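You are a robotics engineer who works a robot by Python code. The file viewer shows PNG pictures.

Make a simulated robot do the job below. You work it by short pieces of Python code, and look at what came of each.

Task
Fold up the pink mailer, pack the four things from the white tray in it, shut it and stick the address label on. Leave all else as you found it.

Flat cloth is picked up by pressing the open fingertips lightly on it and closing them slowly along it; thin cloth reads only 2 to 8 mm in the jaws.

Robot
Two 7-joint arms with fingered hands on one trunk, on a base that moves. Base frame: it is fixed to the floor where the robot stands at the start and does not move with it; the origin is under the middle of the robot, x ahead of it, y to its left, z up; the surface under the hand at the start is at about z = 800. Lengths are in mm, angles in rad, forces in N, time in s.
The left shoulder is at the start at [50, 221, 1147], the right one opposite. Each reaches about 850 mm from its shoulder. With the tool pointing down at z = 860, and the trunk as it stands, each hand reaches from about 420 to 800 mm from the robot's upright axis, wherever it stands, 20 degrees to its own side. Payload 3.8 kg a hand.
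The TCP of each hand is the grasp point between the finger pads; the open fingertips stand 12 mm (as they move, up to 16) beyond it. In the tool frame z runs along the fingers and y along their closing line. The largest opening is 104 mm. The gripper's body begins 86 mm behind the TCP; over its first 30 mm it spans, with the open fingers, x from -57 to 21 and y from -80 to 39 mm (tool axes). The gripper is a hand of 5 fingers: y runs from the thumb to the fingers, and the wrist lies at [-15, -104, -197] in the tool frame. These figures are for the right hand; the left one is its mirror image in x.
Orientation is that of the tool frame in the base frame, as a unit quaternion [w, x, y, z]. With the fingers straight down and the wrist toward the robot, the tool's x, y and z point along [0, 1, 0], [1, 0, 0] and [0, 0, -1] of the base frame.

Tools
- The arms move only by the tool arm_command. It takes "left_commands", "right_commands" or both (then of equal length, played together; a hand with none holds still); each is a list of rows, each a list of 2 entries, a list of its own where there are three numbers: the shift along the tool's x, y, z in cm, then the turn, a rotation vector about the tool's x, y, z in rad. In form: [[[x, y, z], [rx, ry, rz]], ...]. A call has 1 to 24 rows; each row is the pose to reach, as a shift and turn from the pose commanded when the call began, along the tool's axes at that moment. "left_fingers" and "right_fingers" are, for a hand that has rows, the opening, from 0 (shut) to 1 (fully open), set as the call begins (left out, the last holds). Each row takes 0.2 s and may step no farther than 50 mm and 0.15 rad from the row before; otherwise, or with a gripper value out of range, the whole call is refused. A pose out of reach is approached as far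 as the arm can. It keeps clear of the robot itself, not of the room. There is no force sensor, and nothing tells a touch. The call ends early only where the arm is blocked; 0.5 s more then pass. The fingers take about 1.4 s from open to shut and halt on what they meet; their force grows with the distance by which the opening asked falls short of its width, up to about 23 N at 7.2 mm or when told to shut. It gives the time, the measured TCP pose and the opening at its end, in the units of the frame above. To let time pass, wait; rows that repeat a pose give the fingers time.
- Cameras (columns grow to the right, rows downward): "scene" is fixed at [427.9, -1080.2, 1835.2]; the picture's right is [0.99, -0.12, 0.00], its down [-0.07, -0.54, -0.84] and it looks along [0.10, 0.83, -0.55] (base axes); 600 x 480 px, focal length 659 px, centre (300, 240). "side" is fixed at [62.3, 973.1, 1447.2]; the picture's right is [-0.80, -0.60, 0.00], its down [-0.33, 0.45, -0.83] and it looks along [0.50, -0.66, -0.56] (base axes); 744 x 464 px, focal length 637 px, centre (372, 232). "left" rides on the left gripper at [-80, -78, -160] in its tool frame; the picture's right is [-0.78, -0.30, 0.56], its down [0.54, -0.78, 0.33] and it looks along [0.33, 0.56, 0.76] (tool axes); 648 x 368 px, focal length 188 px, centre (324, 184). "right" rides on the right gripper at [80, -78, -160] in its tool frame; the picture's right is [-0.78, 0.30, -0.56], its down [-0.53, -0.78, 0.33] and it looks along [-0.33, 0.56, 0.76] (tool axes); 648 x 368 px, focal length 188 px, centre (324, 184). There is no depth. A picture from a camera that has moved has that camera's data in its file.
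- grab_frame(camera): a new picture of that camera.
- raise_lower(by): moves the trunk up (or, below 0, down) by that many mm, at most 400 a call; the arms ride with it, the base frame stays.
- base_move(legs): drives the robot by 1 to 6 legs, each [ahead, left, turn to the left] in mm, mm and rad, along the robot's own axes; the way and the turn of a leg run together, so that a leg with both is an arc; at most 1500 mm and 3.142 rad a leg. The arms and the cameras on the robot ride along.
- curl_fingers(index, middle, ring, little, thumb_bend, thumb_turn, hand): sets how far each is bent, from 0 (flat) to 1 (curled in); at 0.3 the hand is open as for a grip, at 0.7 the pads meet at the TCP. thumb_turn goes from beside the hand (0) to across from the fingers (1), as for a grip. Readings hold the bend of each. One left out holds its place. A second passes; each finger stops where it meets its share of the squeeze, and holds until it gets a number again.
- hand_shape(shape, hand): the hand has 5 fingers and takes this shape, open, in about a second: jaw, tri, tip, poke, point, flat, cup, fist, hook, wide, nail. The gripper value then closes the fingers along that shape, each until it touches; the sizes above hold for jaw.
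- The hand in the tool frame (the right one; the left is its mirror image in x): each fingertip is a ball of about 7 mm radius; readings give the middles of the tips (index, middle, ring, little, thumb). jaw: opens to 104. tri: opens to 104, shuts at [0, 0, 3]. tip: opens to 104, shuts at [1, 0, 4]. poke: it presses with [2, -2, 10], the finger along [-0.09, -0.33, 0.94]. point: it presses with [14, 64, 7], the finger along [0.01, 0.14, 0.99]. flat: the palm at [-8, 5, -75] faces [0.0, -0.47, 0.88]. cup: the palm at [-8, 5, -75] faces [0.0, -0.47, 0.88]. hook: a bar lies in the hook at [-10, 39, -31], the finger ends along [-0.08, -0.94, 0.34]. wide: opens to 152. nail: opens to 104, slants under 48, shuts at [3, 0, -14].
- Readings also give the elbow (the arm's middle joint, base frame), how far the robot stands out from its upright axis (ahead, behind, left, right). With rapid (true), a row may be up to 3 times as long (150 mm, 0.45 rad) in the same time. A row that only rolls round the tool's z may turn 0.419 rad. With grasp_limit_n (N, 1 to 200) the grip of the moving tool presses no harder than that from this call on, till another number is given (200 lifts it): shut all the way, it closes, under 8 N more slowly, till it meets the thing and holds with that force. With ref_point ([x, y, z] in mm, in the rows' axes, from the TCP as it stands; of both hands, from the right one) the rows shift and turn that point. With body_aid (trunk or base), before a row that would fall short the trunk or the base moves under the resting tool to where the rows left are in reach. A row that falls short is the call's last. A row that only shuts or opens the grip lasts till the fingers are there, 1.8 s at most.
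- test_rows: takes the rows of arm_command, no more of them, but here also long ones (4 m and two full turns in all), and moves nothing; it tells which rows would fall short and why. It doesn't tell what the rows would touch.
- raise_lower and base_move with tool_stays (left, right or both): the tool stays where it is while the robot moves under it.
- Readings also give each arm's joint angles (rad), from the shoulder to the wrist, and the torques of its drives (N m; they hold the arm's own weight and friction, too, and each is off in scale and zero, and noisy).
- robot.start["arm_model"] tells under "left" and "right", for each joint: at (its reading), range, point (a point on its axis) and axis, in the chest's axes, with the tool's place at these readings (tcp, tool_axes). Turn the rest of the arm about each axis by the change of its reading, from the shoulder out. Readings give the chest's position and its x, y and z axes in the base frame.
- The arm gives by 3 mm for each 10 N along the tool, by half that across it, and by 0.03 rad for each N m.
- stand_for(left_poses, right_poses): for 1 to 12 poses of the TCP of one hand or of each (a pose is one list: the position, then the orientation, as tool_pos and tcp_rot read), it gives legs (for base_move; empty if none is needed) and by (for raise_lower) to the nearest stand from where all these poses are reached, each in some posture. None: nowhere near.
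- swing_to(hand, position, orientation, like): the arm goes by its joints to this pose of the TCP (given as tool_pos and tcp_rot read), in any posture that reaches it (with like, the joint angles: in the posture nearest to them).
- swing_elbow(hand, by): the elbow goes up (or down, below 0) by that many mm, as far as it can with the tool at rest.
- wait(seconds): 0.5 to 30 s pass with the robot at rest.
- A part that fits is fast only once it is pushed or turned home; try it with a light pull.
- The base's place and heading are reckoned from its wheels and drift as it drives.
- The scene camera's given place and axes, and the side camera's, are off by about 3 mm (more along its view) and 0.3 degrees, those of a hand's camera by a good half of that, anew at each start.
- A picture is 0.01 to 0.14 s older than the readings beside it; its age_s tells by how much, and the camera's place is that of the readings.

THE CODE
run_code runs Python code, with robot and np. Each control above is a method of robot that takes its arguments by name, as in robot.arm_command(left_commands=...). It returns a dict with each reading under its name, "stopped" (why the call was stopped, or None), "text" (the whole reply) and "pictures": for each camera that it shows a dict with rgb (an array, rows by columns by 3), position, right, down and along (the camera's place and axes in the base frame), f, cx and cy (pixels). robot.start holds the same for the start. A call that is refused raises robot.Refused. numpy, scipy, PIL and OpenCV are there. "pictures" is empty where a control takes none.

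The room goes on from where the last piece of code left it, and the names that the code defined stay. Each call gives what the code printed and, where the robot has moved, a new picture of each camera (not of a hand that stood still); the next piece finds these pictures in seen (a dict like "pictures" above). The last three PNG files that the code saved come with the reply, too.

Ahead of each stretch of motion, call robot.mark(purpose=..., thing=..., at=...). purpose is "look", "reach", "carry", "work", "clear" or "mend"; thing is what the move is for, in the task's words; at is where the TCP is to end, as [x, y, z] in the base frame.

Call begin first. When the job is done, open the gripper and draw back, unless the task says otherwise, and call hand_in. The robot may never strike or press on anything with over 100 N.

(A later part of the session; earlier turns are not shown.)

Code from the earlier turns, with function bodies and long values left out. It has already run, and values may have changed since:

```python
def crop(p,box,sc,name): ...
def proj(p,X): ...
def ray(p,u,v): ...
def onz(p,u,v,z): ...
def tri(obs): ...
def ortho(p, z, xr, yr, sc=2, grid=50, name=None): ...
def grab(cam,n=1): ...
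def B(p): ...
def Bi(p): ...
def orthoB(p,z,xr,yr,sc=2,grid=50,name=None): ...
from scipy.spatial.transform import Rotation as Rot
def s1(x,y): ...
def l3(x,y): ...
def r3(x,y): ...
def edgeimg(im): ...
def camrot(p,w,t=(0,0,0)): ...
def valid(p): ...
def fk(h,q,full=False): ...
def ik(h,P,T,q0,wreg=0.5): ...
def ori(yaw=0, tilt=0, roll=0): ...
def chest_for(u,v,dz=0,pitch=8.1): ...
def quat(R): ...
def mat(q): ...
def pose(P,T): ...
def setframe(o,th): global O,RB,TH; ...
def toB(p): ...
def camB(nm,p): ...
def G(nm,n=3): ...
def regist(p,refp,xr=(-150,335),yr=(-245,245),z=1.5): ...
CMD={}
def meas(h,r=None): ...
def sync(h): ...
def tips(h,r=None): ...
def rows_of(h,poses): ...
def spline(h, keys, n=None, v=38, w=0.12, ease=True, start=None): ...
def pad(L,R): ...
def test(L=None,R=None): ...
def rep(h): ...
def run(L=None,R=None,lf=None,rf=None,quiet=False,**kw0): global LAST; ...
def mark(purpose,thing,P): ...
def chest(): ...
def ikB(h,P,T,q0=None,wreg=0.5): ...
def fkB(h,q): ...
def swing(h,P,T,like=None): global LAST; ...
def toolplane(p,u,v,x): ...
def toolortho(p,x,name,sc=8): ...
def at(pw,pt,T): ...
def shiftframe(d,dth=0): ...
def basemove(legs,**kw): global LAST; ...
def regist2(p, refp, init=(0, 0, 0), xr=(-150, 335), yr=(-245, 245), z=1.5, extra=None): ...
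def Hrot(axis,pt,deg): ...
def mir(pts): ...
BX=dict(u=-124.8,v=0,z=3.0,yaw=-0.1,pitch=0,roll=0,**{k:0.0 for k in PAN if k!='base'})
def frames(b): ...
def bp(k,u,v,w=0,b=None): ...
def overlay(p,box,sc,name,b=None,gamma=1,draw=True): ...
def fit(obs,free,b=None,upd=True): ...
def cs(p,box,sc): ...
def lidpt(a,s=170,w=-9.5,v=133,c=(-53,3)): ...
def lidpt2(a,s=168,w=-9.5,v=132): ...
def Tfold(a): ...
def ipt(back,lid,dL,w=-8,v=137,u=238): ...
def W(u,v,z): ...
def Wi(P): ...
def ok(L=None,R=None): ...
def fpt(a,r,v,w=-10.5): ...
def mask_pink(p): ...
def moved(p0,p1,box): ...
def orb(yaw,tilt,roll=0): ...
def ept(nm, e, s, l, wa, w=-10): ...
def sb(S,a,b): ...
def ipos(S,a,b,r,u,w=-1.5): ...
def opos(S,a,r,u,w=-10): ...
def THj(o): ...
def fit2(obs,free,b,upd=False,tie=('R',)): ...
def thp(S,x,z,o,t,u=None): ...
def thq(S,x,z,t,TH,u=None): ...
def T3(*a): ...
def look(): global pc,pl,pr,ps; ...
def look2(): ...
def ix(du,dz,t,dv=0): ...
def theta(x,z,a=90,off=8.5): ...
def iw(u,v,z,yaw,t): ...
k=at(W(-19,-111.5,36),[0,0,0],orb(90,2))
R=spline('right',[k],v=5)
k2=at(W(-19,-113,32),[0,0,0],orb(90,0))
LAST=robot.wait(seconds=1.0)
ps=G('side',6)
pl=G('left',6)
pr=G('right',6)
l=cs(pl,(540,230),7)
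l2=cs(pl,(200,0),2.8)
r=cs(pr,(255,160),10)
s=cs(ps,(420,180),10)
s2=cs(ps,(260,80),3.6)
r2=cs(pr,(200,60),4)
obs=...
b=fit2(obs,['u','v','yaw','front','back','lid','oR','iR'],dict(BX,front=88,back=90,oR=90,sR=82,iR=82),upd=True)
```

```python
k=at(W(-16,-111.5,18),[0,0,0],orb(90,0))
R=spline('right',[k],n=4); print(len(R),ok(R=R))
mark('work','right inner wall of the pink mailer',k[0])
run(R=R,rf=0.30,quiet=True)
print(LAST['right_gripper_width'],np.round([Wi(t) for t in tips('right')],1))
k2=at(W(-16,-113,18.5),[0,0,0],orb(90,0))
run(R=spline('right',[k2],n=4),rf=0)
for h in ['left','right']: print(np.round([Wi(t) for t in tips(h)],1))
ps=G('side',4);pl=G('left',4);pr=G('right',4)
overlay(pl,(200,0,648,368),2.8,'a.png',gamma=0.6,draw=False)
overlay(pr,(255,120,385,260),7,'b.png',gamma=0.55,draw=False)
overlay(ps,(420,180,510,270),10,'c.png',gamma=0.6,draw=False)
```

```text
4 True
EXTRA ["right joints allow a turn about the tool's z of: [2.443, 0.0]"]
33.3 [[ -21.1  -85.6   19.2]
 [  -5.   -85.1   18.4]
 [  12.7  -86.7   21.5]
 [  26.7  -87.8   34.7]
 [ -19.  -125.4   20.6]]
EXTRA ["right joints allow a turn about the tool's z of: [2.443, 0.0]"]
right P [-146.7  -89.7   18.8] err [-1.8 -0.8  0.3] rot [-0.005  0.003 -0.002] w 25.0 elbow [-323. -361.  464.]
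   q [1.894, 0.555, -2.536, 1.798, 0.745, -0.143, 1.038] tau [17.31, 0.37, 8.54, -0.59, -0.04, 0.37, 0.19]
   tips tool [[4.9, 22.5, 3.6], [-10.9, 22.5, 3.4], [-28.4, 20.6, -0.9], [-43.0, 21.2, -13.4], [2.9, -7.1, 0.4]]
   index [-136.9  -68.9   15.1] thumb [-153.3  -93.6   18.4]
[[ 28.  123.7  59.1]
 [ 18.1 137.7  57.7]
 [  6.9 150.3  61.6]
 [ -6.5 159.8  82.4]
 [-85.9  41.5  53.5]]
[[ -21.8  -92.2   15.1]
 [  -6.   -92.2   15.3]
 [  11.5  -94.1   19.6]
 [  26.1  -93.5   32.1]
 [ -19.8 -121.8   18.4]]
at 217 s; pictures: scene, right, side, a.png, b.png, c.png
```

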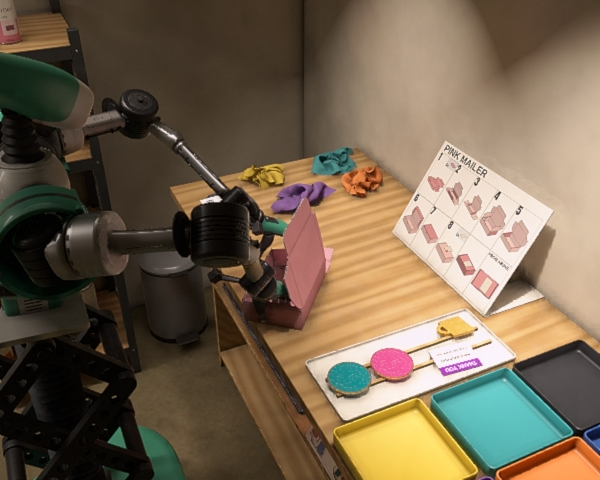

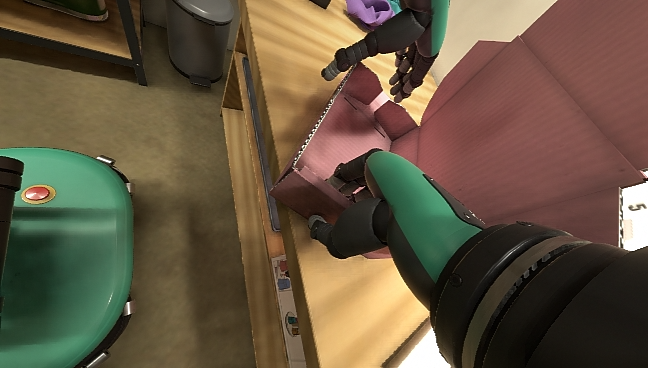

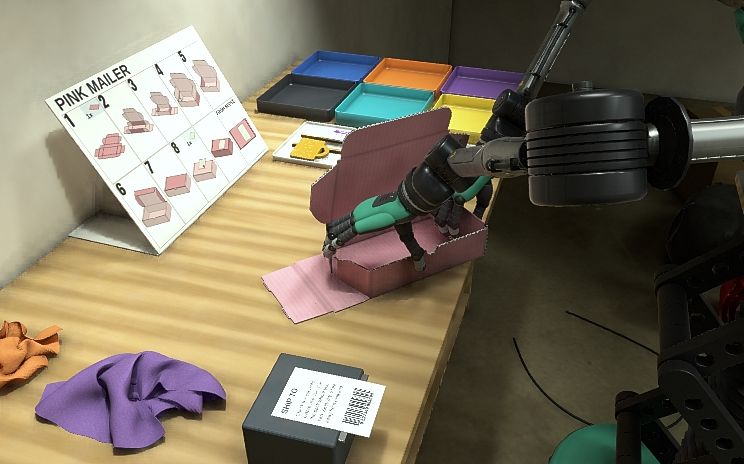

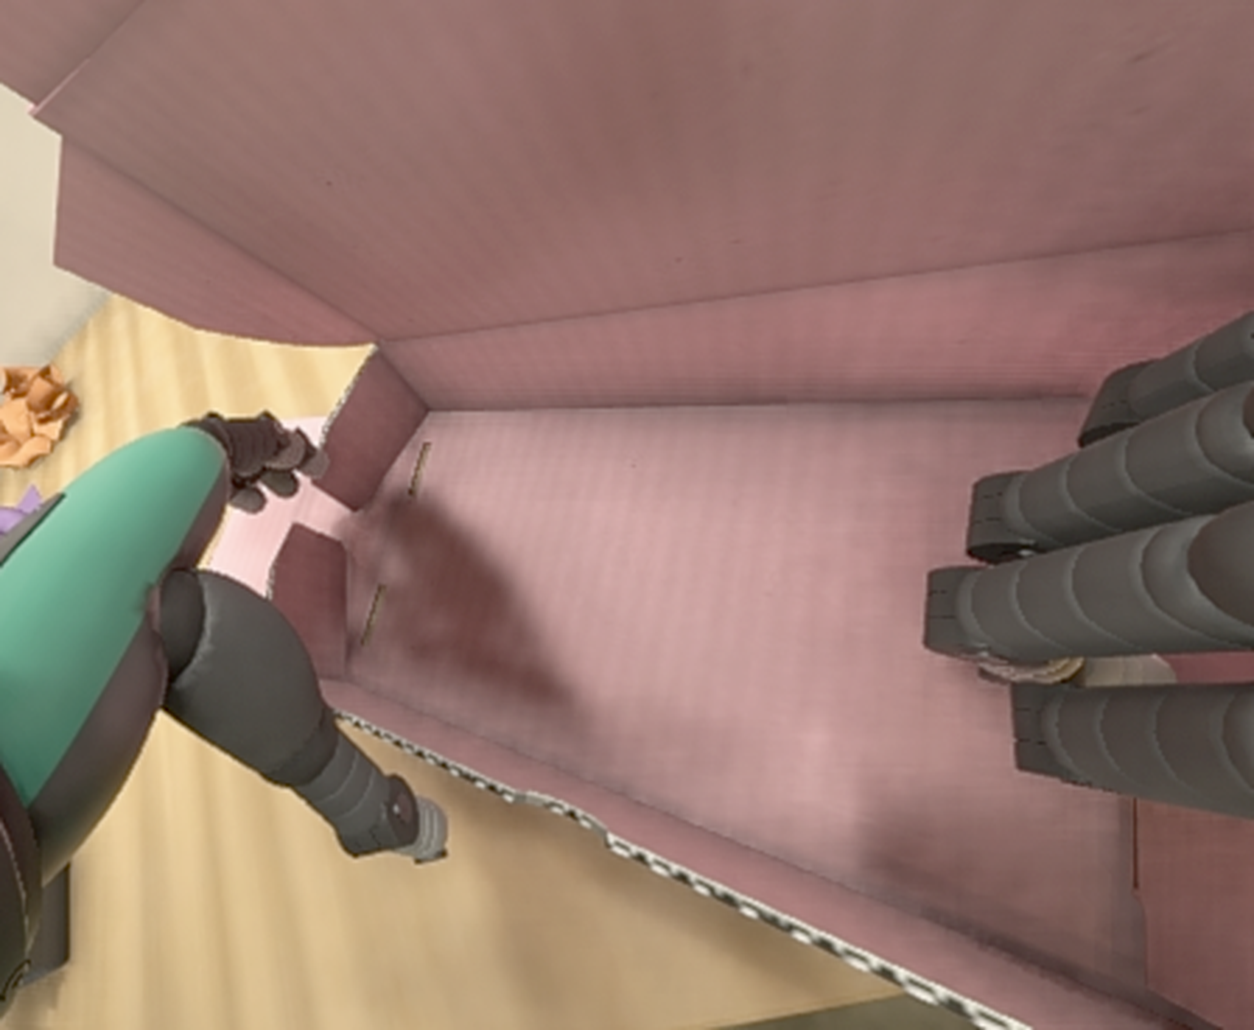

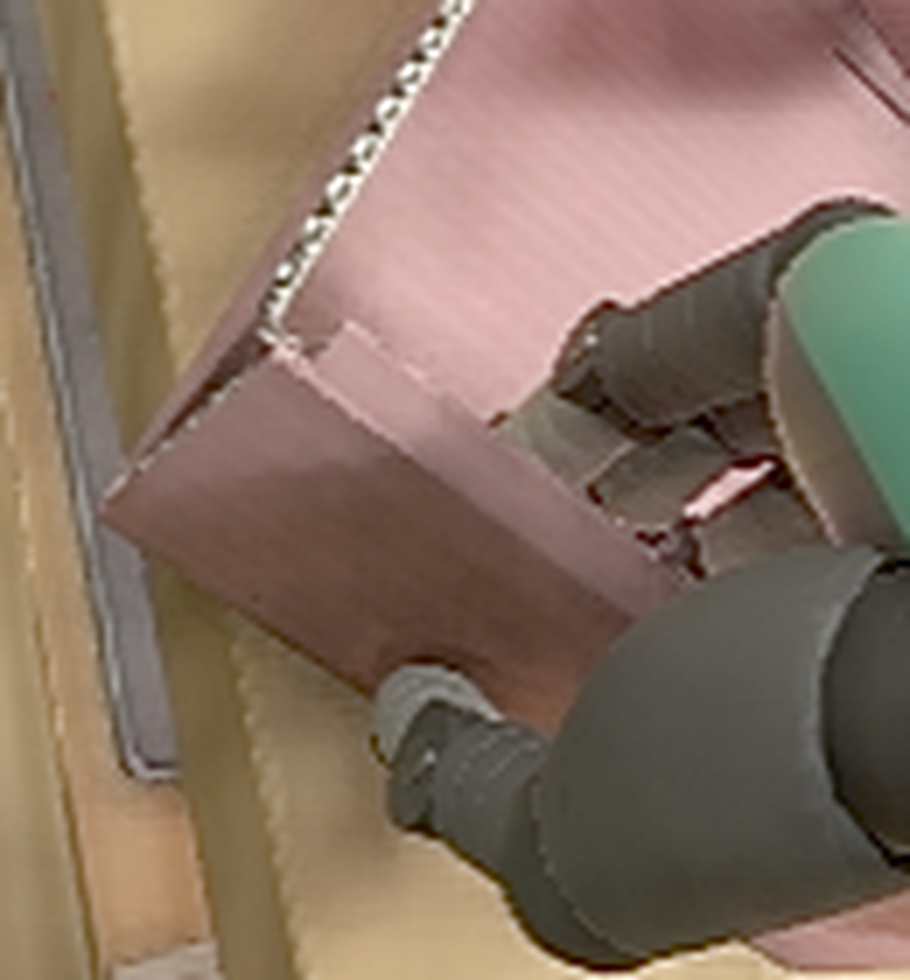

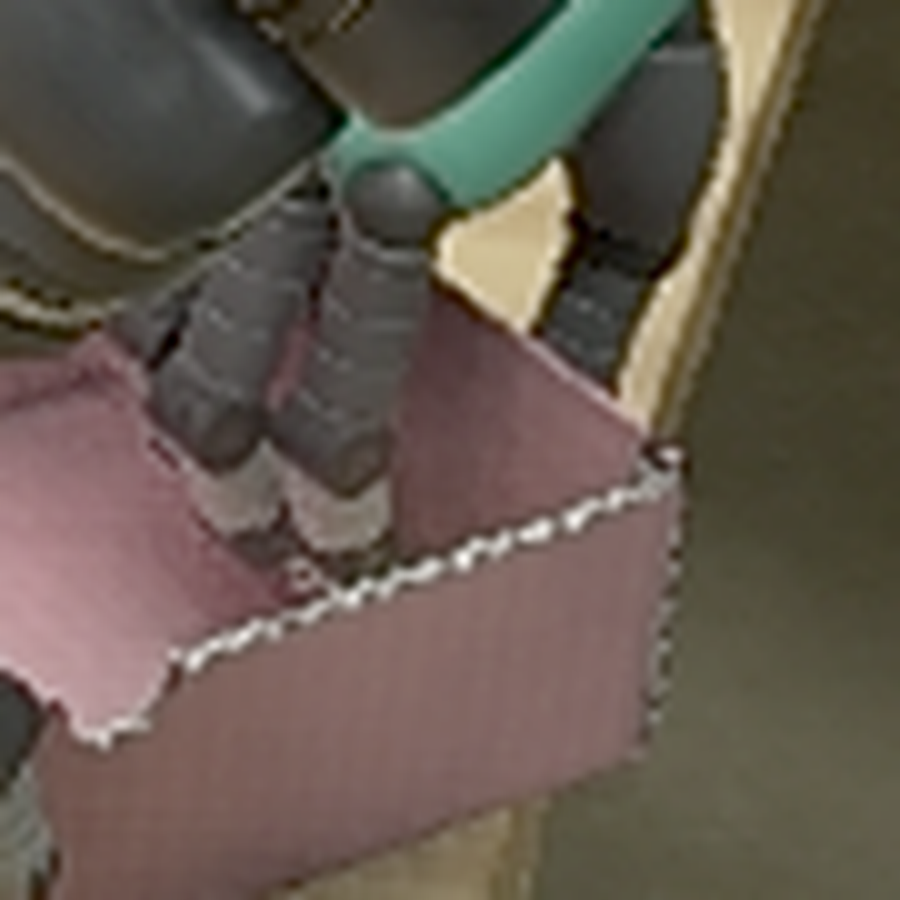

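```python
overlay(ps,(250,80,520,340),3.6,'c.png',draw=False)
l2=cs(pl,(200,0),2.8); r=cs(pr,(255,120),7); s=cs(ps,(420,180),10); s0=cs(ps,(0,0),1)
obs=[l2(1149,990,'iR',-66,-240),l2(1138,893,'iR',-50,-242),
l2(427,442,'base',50,110),l2(413,496,'base',26,110),l2(381,586,'base',-26,110),l2(365,645,'base',-50,110),l2(376,346,'back',131,113),l2(563,800,'front',-121,0),l2(428,409,'base',72,113),l2(55,262,'dL',247,155),
r(101,514,'base',-72,-116),r(277,346,'oR',-73,-176),r(351,322,'iR',-70,-182),r(266,328,'front',-131,-113),
s(648,752,'base',-72,-116),s(668,480,'front',-131,-113),s(125,365,'iR',66,-240),s0(294.5,323,'iL',-66,240),s0(262,277.5,'iL',66,240),s0(371,269.5,'front',-131,113)]
b=fit2(obs,['u','v','yaw','front','back','lid','oR','iR'],dict(BX,front=86,back=88,oR=90,sR=85,iR=85),upd=True)
for q in [(-66,-240),(-50,-242),(-70,-182),(66,-240)]: print(q,np.round(Wi(bp('iR',*q)),1))
for h in ['left','right']: print(np.round([Wi(t) for t in tips(h)],1))
overlay(pl,(200,0,648,368),2.8,'a.png',gamma=0.6)
overlay(pr,(255,120,385,260),7,'b.png',gamma=0.55)
overlay(ps,(250,80,520,340),3.6,'c.png')
```

```text
{'u': -57.1, 'v': -11.9, 'yaw': -40.5, 'front': 88.1, 'back': 90.3, 'lid': 15.3, 'oR': 89.9, 'iR': 84.5} res [0.4, -2.6, 0.8, 0.2, -0.5, 1.7, -0.3, -2.2, -0.1, 1.3, 0.1, -2.2, -1.3, -2.3, 3.5, 1.5, 1.7, -0.1, -2.7, -0.1, 0.1, -1.2, -0.1, -0.9, -4.1, -0.8, 1.6, -1.3, -0.5, 0.1, 0.3, -0.1, -1.8, 2.2, -0.3, 0.9, -1.2, -0.7, -1.0, -0.1]
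(-66, -240) [-66.  -98.9   6.7]
(-50, -242) [-50.  -98.6   4.7]
(-70, -182) [ -70.  -110.1   63.6]
(66, -240) [ 66.  -98.9   6.7]
[[ 14.2 123.1  59.1]
 [  3.6 136.5  57.7]
 [ -8.3 148.5  61.6]
 [-22.2 157.2  82.4]
 [-95.   34.8  53.5]]
[[ -23.7  -95.2   15.1]
 [  -8.   -94.4   15.3]
 [   9.6  -95.3   19.6]
 [  24.1  -93.9   32.1]
 [ -20.2 -124.7   18.4]]
at 217 s; pictures: a.png, b.png, c.png
```

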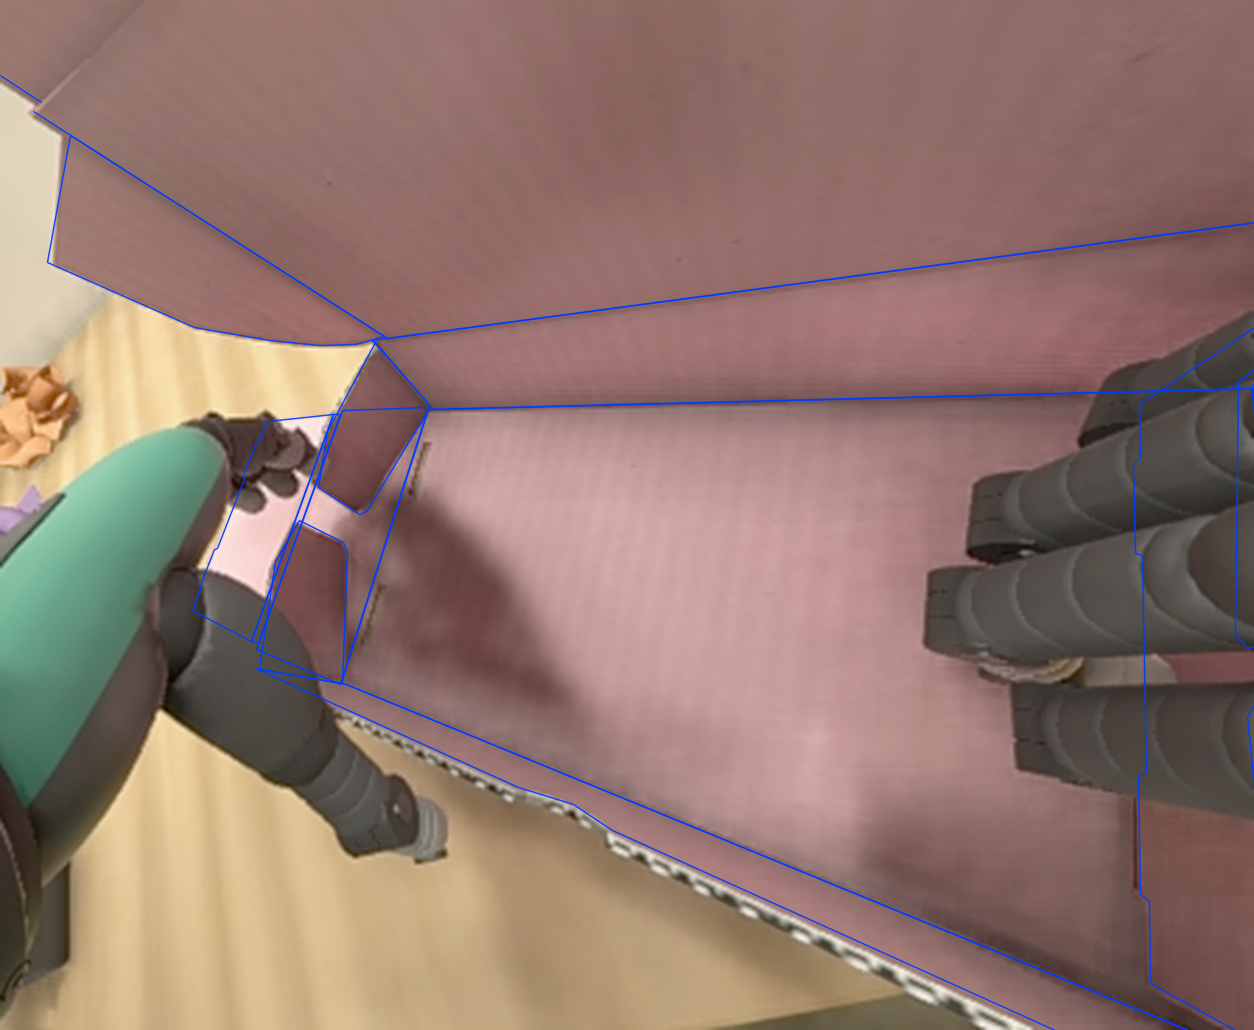

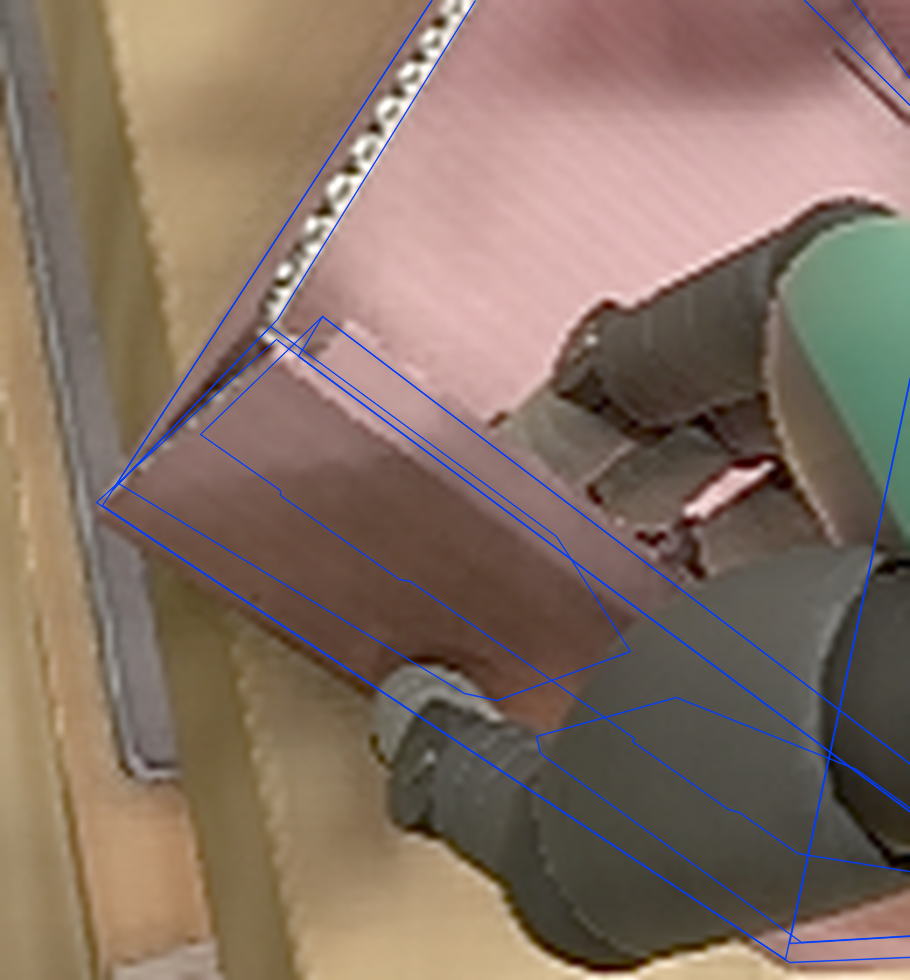

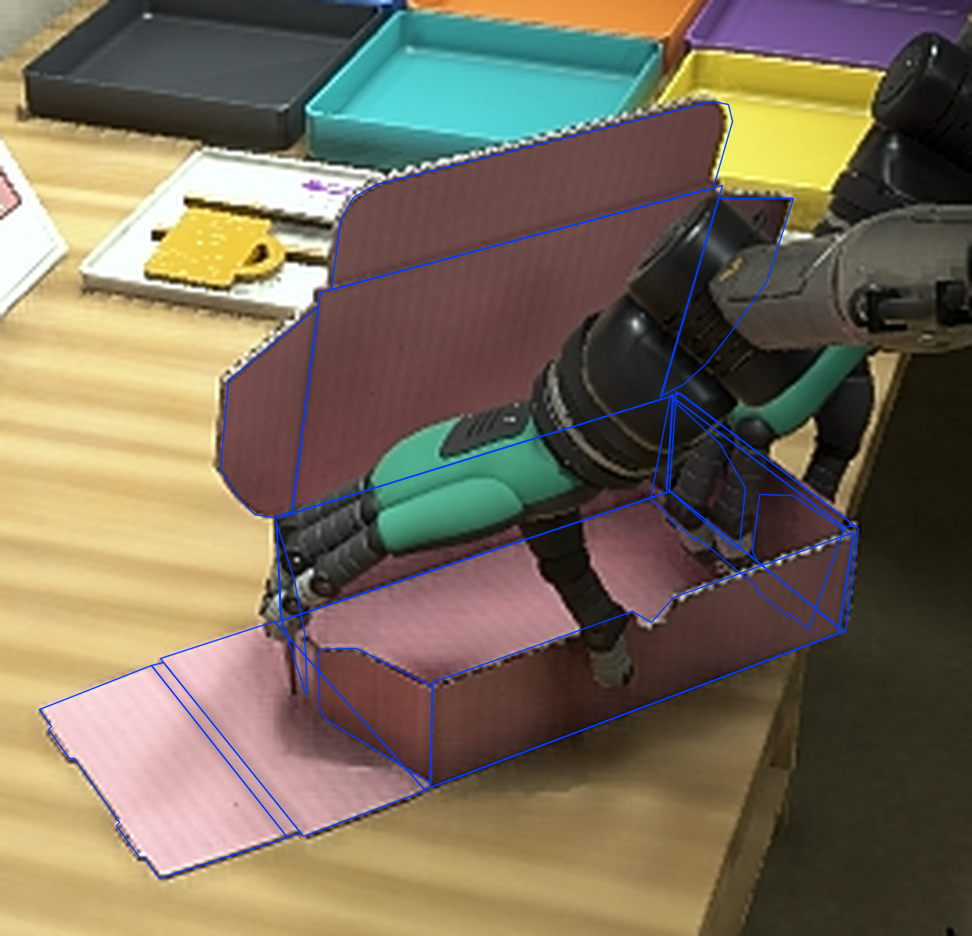

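```python
P,T=CMD['right']; th=np.array([2.9,-8,0.4]); pt=P+T@th
ax=T[:,0]
def rock(deg,d=(0,0,0)):
    Rr=Rot.from_rotvec(ax*np.radians(deg)).as_matrix(); return at(pt+np.array(d),th,Rr@T)
k=rock(-7); print(np.round(Wi(k[0]+k[1]@[0,22,3.5]),1),np.round(Wi(P+T@[0,22,3.5]),1))
R=spline('right',[k],n=6); print(ok(R=R))
mark('work','right inner wall of the pink mailer',k[0])
run(R=R); print(LAST['right_bend'])
print(np.round([Wi(t) for t in tips('right')],1))
ps=G('side',4);pl=G('left',4);pr=G('right',4)
overlay(pl,(500,100,648,368),4,'a.png',gamma=0.6,draw=False)
overlay(pr,(255,120,385,260),7,'b.png',gamma=0.55,draw=False)
overlay(ps,(420,180,510,270),10,'c.png',gamma=0.6,draw=False)
```

```text
[-18.  -93.6  18.7] [-18.  -93.7  15. ]
True
EXTRA ["right joints allow a turn about the tool's z of: [2.967, -5.585]"]
right P [-145.9  -90.3   20.5] err [-0.9 -1.2  1. ] rot [-0.005 -0.001  0.001] w 23.4 elbow [-348. -408.  421.]
   q [1.723, 0.754, -2.34, 1.829, 0.555, -0.171, 0.997] tau [15.93, 0.78, 10.19, 0.75, -0.09, 0.6, 0.2]
   tips tool [[5.0, 22.2, 4.5], [-11.3, 21.3, 3.5], [-26.8, 18.7, -0.2], [-43.3, 20.2, -12.9], [3.6, -5.8, -0.2]]
   index [-136.2  -69.3   18.6] thumb [-152.3  -92.7   20. ]
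[0.59, 0.6, 0.62, 0.62, 0.63, 1.0]
[[ -23.   -95.1   18.6]
 [  -6.6  -95.2   19.6]
 [   9.   -97.3   23. ]
 [  25.4  -96.4   35.9]
 [ -20.  -123.3   20. ]]
at 218 s; pictures: scene, right, side, a.png, b.png, c.png
```

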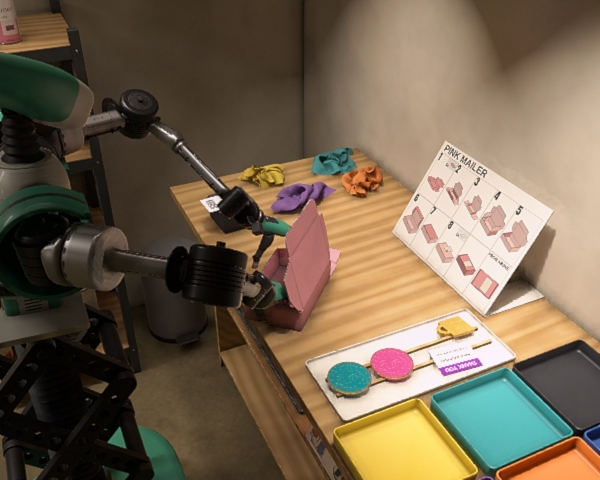

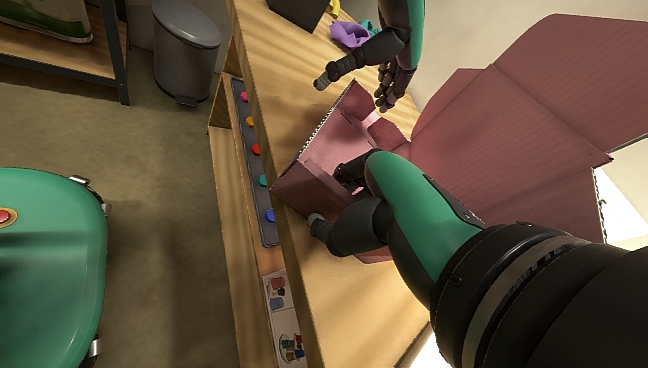

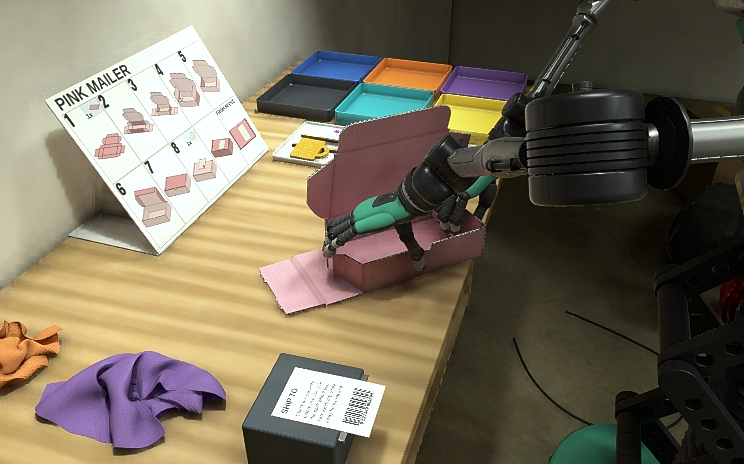

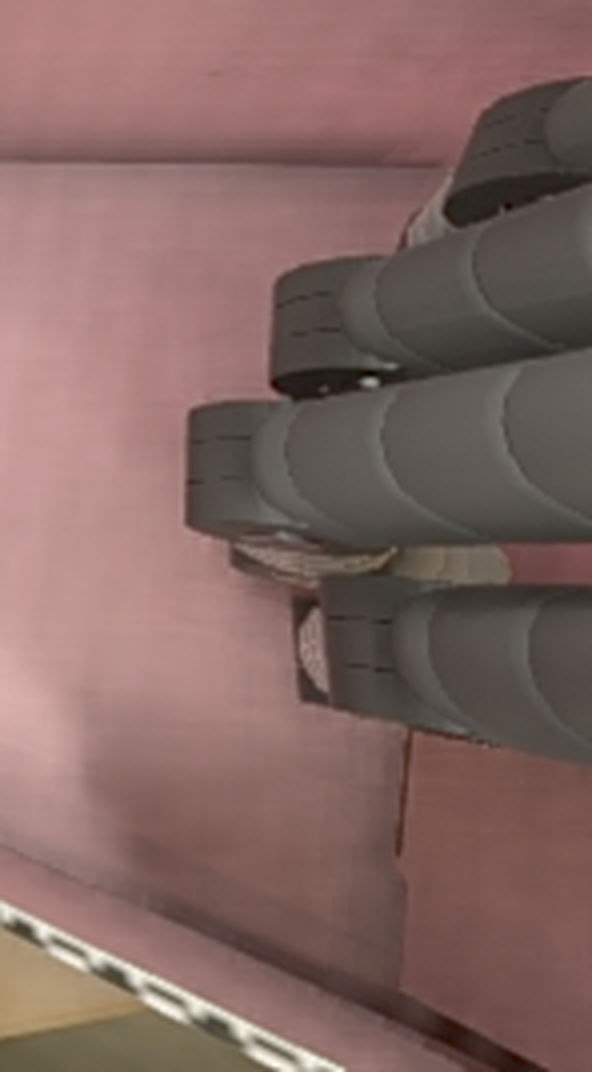

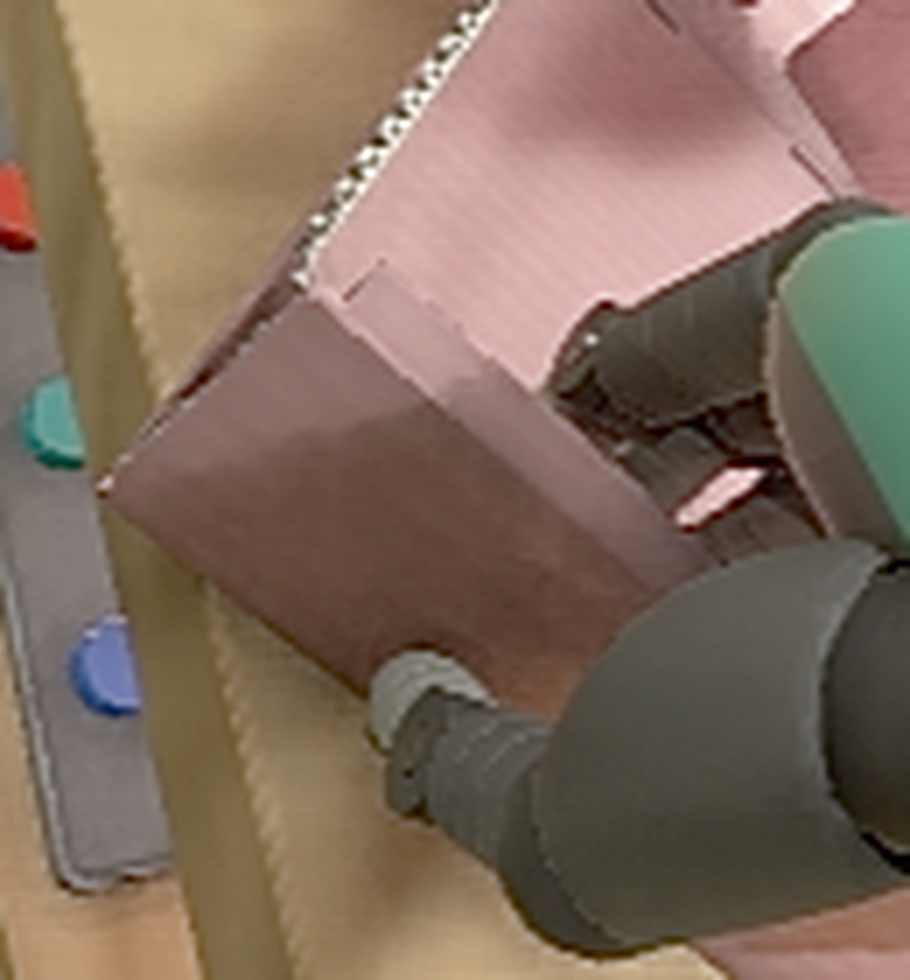

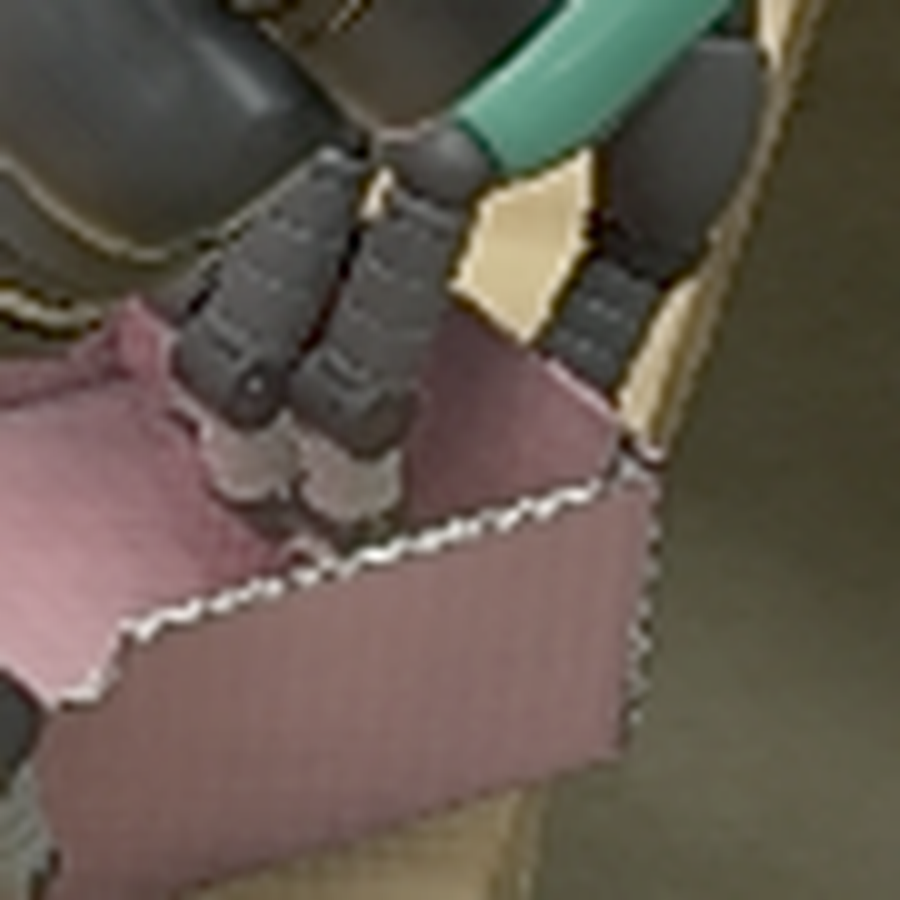

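```python
pc=G('scene',4)
overlay(ps,(240,80,510,340),3.6,'a.png',draw=False)
overlay(pl,(200,0,648,368),2.8,'b.png',gamma=0.6,draw=False)
overlay(pr,(240,0,480,280),3.6,'c.png',gamma=0.6,draw=False)
```

```text
at 218 s; pictures: a.png, b.png, c.png
```

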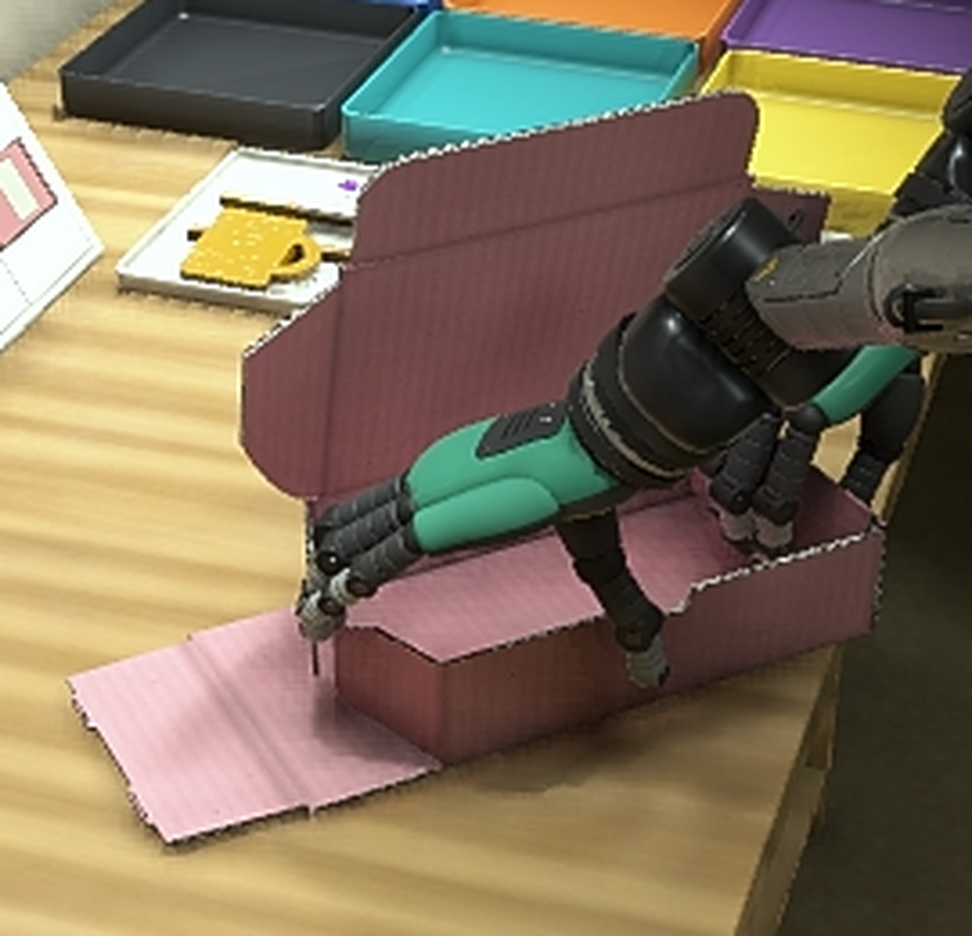

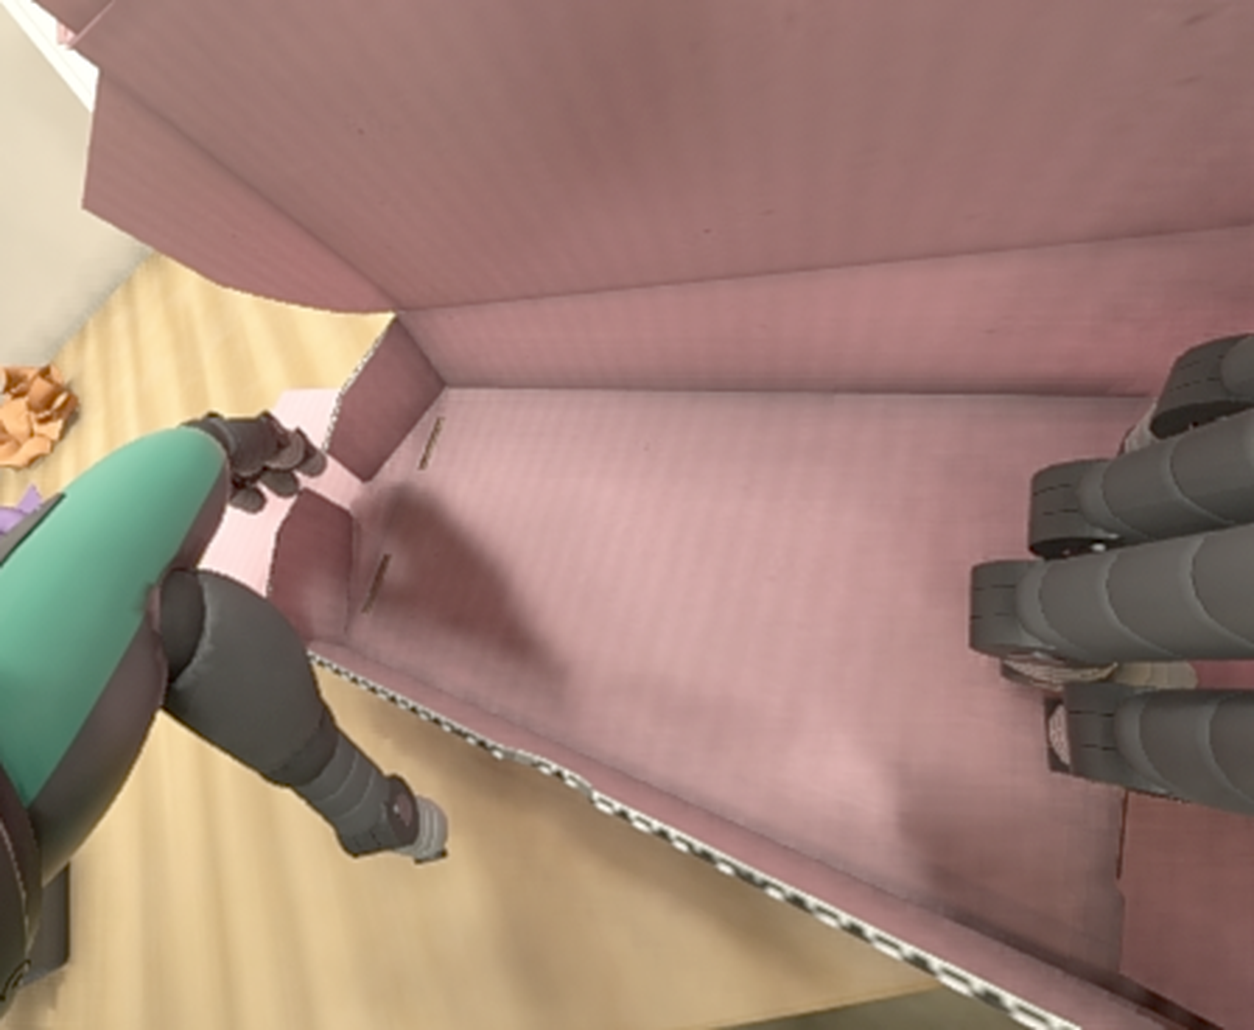

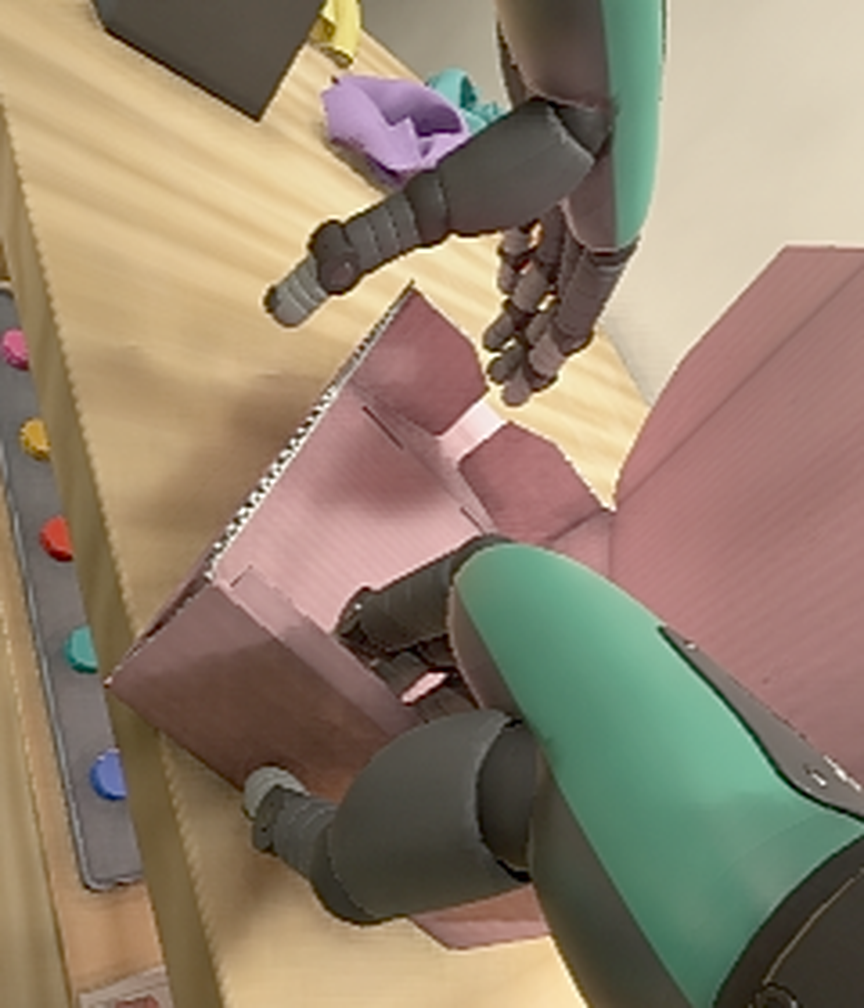

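```python
l2=cs(pl,(200,0),2.8); r=cs(pr,(240,0),3.6); s=cs(ps,(240,80),3.6)
obs=[l2(1121,968,'iR',-66,-240),l2(1119,878,'iR',-50,-242),
l2(440,417,'base',50,110),l2(423,468,'base',26,110),l2(387,555,'base',-26,110),l2(367,612,'base',-50,110),l2(394,313,'back',131,113),l2(550,765,'front',-121,0),l2(444,386,'base',72,113),l2(83,207,'dL',247,155),
r(108,684,'base',-72,-116),r(215,582,'oR',-73,-176),r(250,566,'iR',-70,-182),r(211,575,'front',-131,-113),r(413,287,'front',-131,113),r(452,946,'base',72,-116),
s(870,633,'base',-72,-116),s(877,533,'front',-131,-113),s(170,841,'iL',-66,240),s(67,680,'iL',66,240),s(443,662,'front',-131,113),s(440,767,'base',-72,116),s(243,356,'dL',247,155),s(828,197,'dR',247,-155)]
b=fit2(obs,['u','v','z','yaw','roll','pitch','front','back','lid','oR','iR'],dict(BX))
b=fit2(obs,['u','v','yaw','front','back','lid','oR','iR'],dict(BX),upd=True)
for q in [(-66,-240),(-50,-242),(-70,-182),(66,-240)]: print(q,np.round(Wi(bp('iR',*q)),1))
for h in ['left','right']: print(np.round([Wi(t) for t in tips(h)],1))
print(np.round([W(u,v,3) for u,v in [(-72,-116),(72,-116),(72,116),(-72,116),(-66,240),(66,240)]]))
```

```text
{'u': -51.2, 'v': -16.1, 'z': 2.4, 'yaw': -44.1, 'roll': 0.2, 'pitch': -1.4, 'front': 86.9, 'back': 90.2, 'lid': 14.8, 'oR': 90.8, 'iR': 85.2} res [-0.2, -1.0, 0.2, 1.3, -0.3, 2.3, -0.0, -1.0, -0.4, 2.0, 0.2, -1.7, -0.3, -0.7, 2.9, 0.3, 1.6, 0.2, -0.8, -0.7, 1.3, 0.5, 1.8, -1.0, -2.0, 1.4, 1.2, -1.7, 1.6, -1.1, -0.2, -0.1, 0.2, 0.1, 0.9, 0.3, -1.9, 1.6, -0.5, 0.7, -0.5, 0.7, -1.7, 1.2, 1.1, 0.3, 0.6, 0.4]
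{'u': -51.1, 'v': -16.4, 'yaw': -44.1, 'front': 88.0, 'back': 88.3, 'lid': 16.4, 'oR': 91.1, 'iR': 85.3} res [-0.3, -1.5, 0.5, 1.0, -0.5, 1.7, -0.1, -1.5, -0.1, 1.9, 0.8, -1.7, -0.8, -2.3, 3.3, 0.2, 1.3, -0.7, -2.5, -0.5, 1.1, 1.0, 0.5, -1.8, -3.3, 0.6, 0.9, -1.3, 0.9, -0.3, 1.6, -0.1, 0.1, 0.3, 0.8, 0.6, -1.8, 2.5, -0.6, -0.0, -0.6, 1.5, -1.7, 1.8, 1.0, 0.1, 0.8, -0.6]
(-66, -240) [ -66.  -100.4    6. ]
(-50, -242) [ -50.  -100.1    4. ]
(-70, -182) [ -70.  -108.8   63.4]
(66, -240) [  66.  -100.4    6. ]
[[  -1.   122.9   59. ]
 [ -12.5  135.6   57.6]
 [ -25.1  146.8   61.5]
 [ -39.5  154.6   82.3]
 [-104.5   27.9   53.4]]
[[ -24.4  -97.3   18.6]
 [  -8.1  -96.3   19.6]
 [   7.7  -97.5   23. ]
 [  24.   -95.6   35.9]
 [ -19.6 -125.3   20. ]]
[[-184.  -50.    3.]
 [ -80. -150.    3.]
 [  81.   17.    3.]
 [ -22.  117.    3.]
 [  68.  202.    3.]
 [ 163.  110.    3.]]
at 218 s; pictures: none, as the robot has not moved
```

```python
LAST=robot.curl_fingers(ring=0.50,little=0.45,hand='right')
print(LAST['right_bend'],LAST['right_gripper_width'],LAST['right_fingertips'])
LAST=robot.curl_fingers(index=0.8,middle=0.8,thumb_bend=0.8,hand='right')
print(LAST['right_bend'],LAST['right_gripper_width']); rep('right')
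print(np.round([Wi(t) for t in tips('right')],1))
ps=G('side',4);pl=G('left',4);pr=G('right',4)
overlay(ps,(240,80,510,340),3.6,'a.png',draw=False)
overlay(pl,(200,0,648,368),2.8,'b.png',gamma=0.6,draw=False)
overlay(pr,(240,0,480,280),3.6,'c.png',gamma=0.6,draw=False)
```

```text
[0.59, 0.61, 0.5, 0.53, 0.62, 1.0] 12.7 [[5.0, 22.2, 4.5], [-11.5, 20.7, 2.6], [-27.1, 34.1, -0.1], [-40.4, 31.8, -11.4], [3.6, -5.8, -0.2]]
[0.57, 0.6, 0.51, 0.45, 0.72, 1.0] 14.4
right P [-146.   -88.6   22.1] err [-1.   0.5  2.6] rot [-0.002 -0.003  0.003] w 14.4 elbow [-349. -407.  418.]
   q [1.723, 0.757, -2.339, 1.831, 0.553, -0.171, 0.998] tau [14.42, 0.05, 7.24, 0.42, 0.02, 0.37, 0.15]
   tips tool [[8.2, 22.2, 5.0], [-10.7, 19.1, 5.1], [-27.1, 34.1, -0.1], [-43.2, 41.8, -12.0], [3.1, -7.9, 2.9]]
   index [-138.9  -65.6   19.8] thumb [-153.   -92.7   18.2]
[[ -28.8  -96.4   19.8]
 [  -9.7  -97.2   19.4]
 [   4.8  -81.1   26.5]
 [  20.   -73.    39.3]
 [ -20.1 -125.7   18.2]]
at 220 s; pictures: scene, right, side, a.png, b.png, c.png
```

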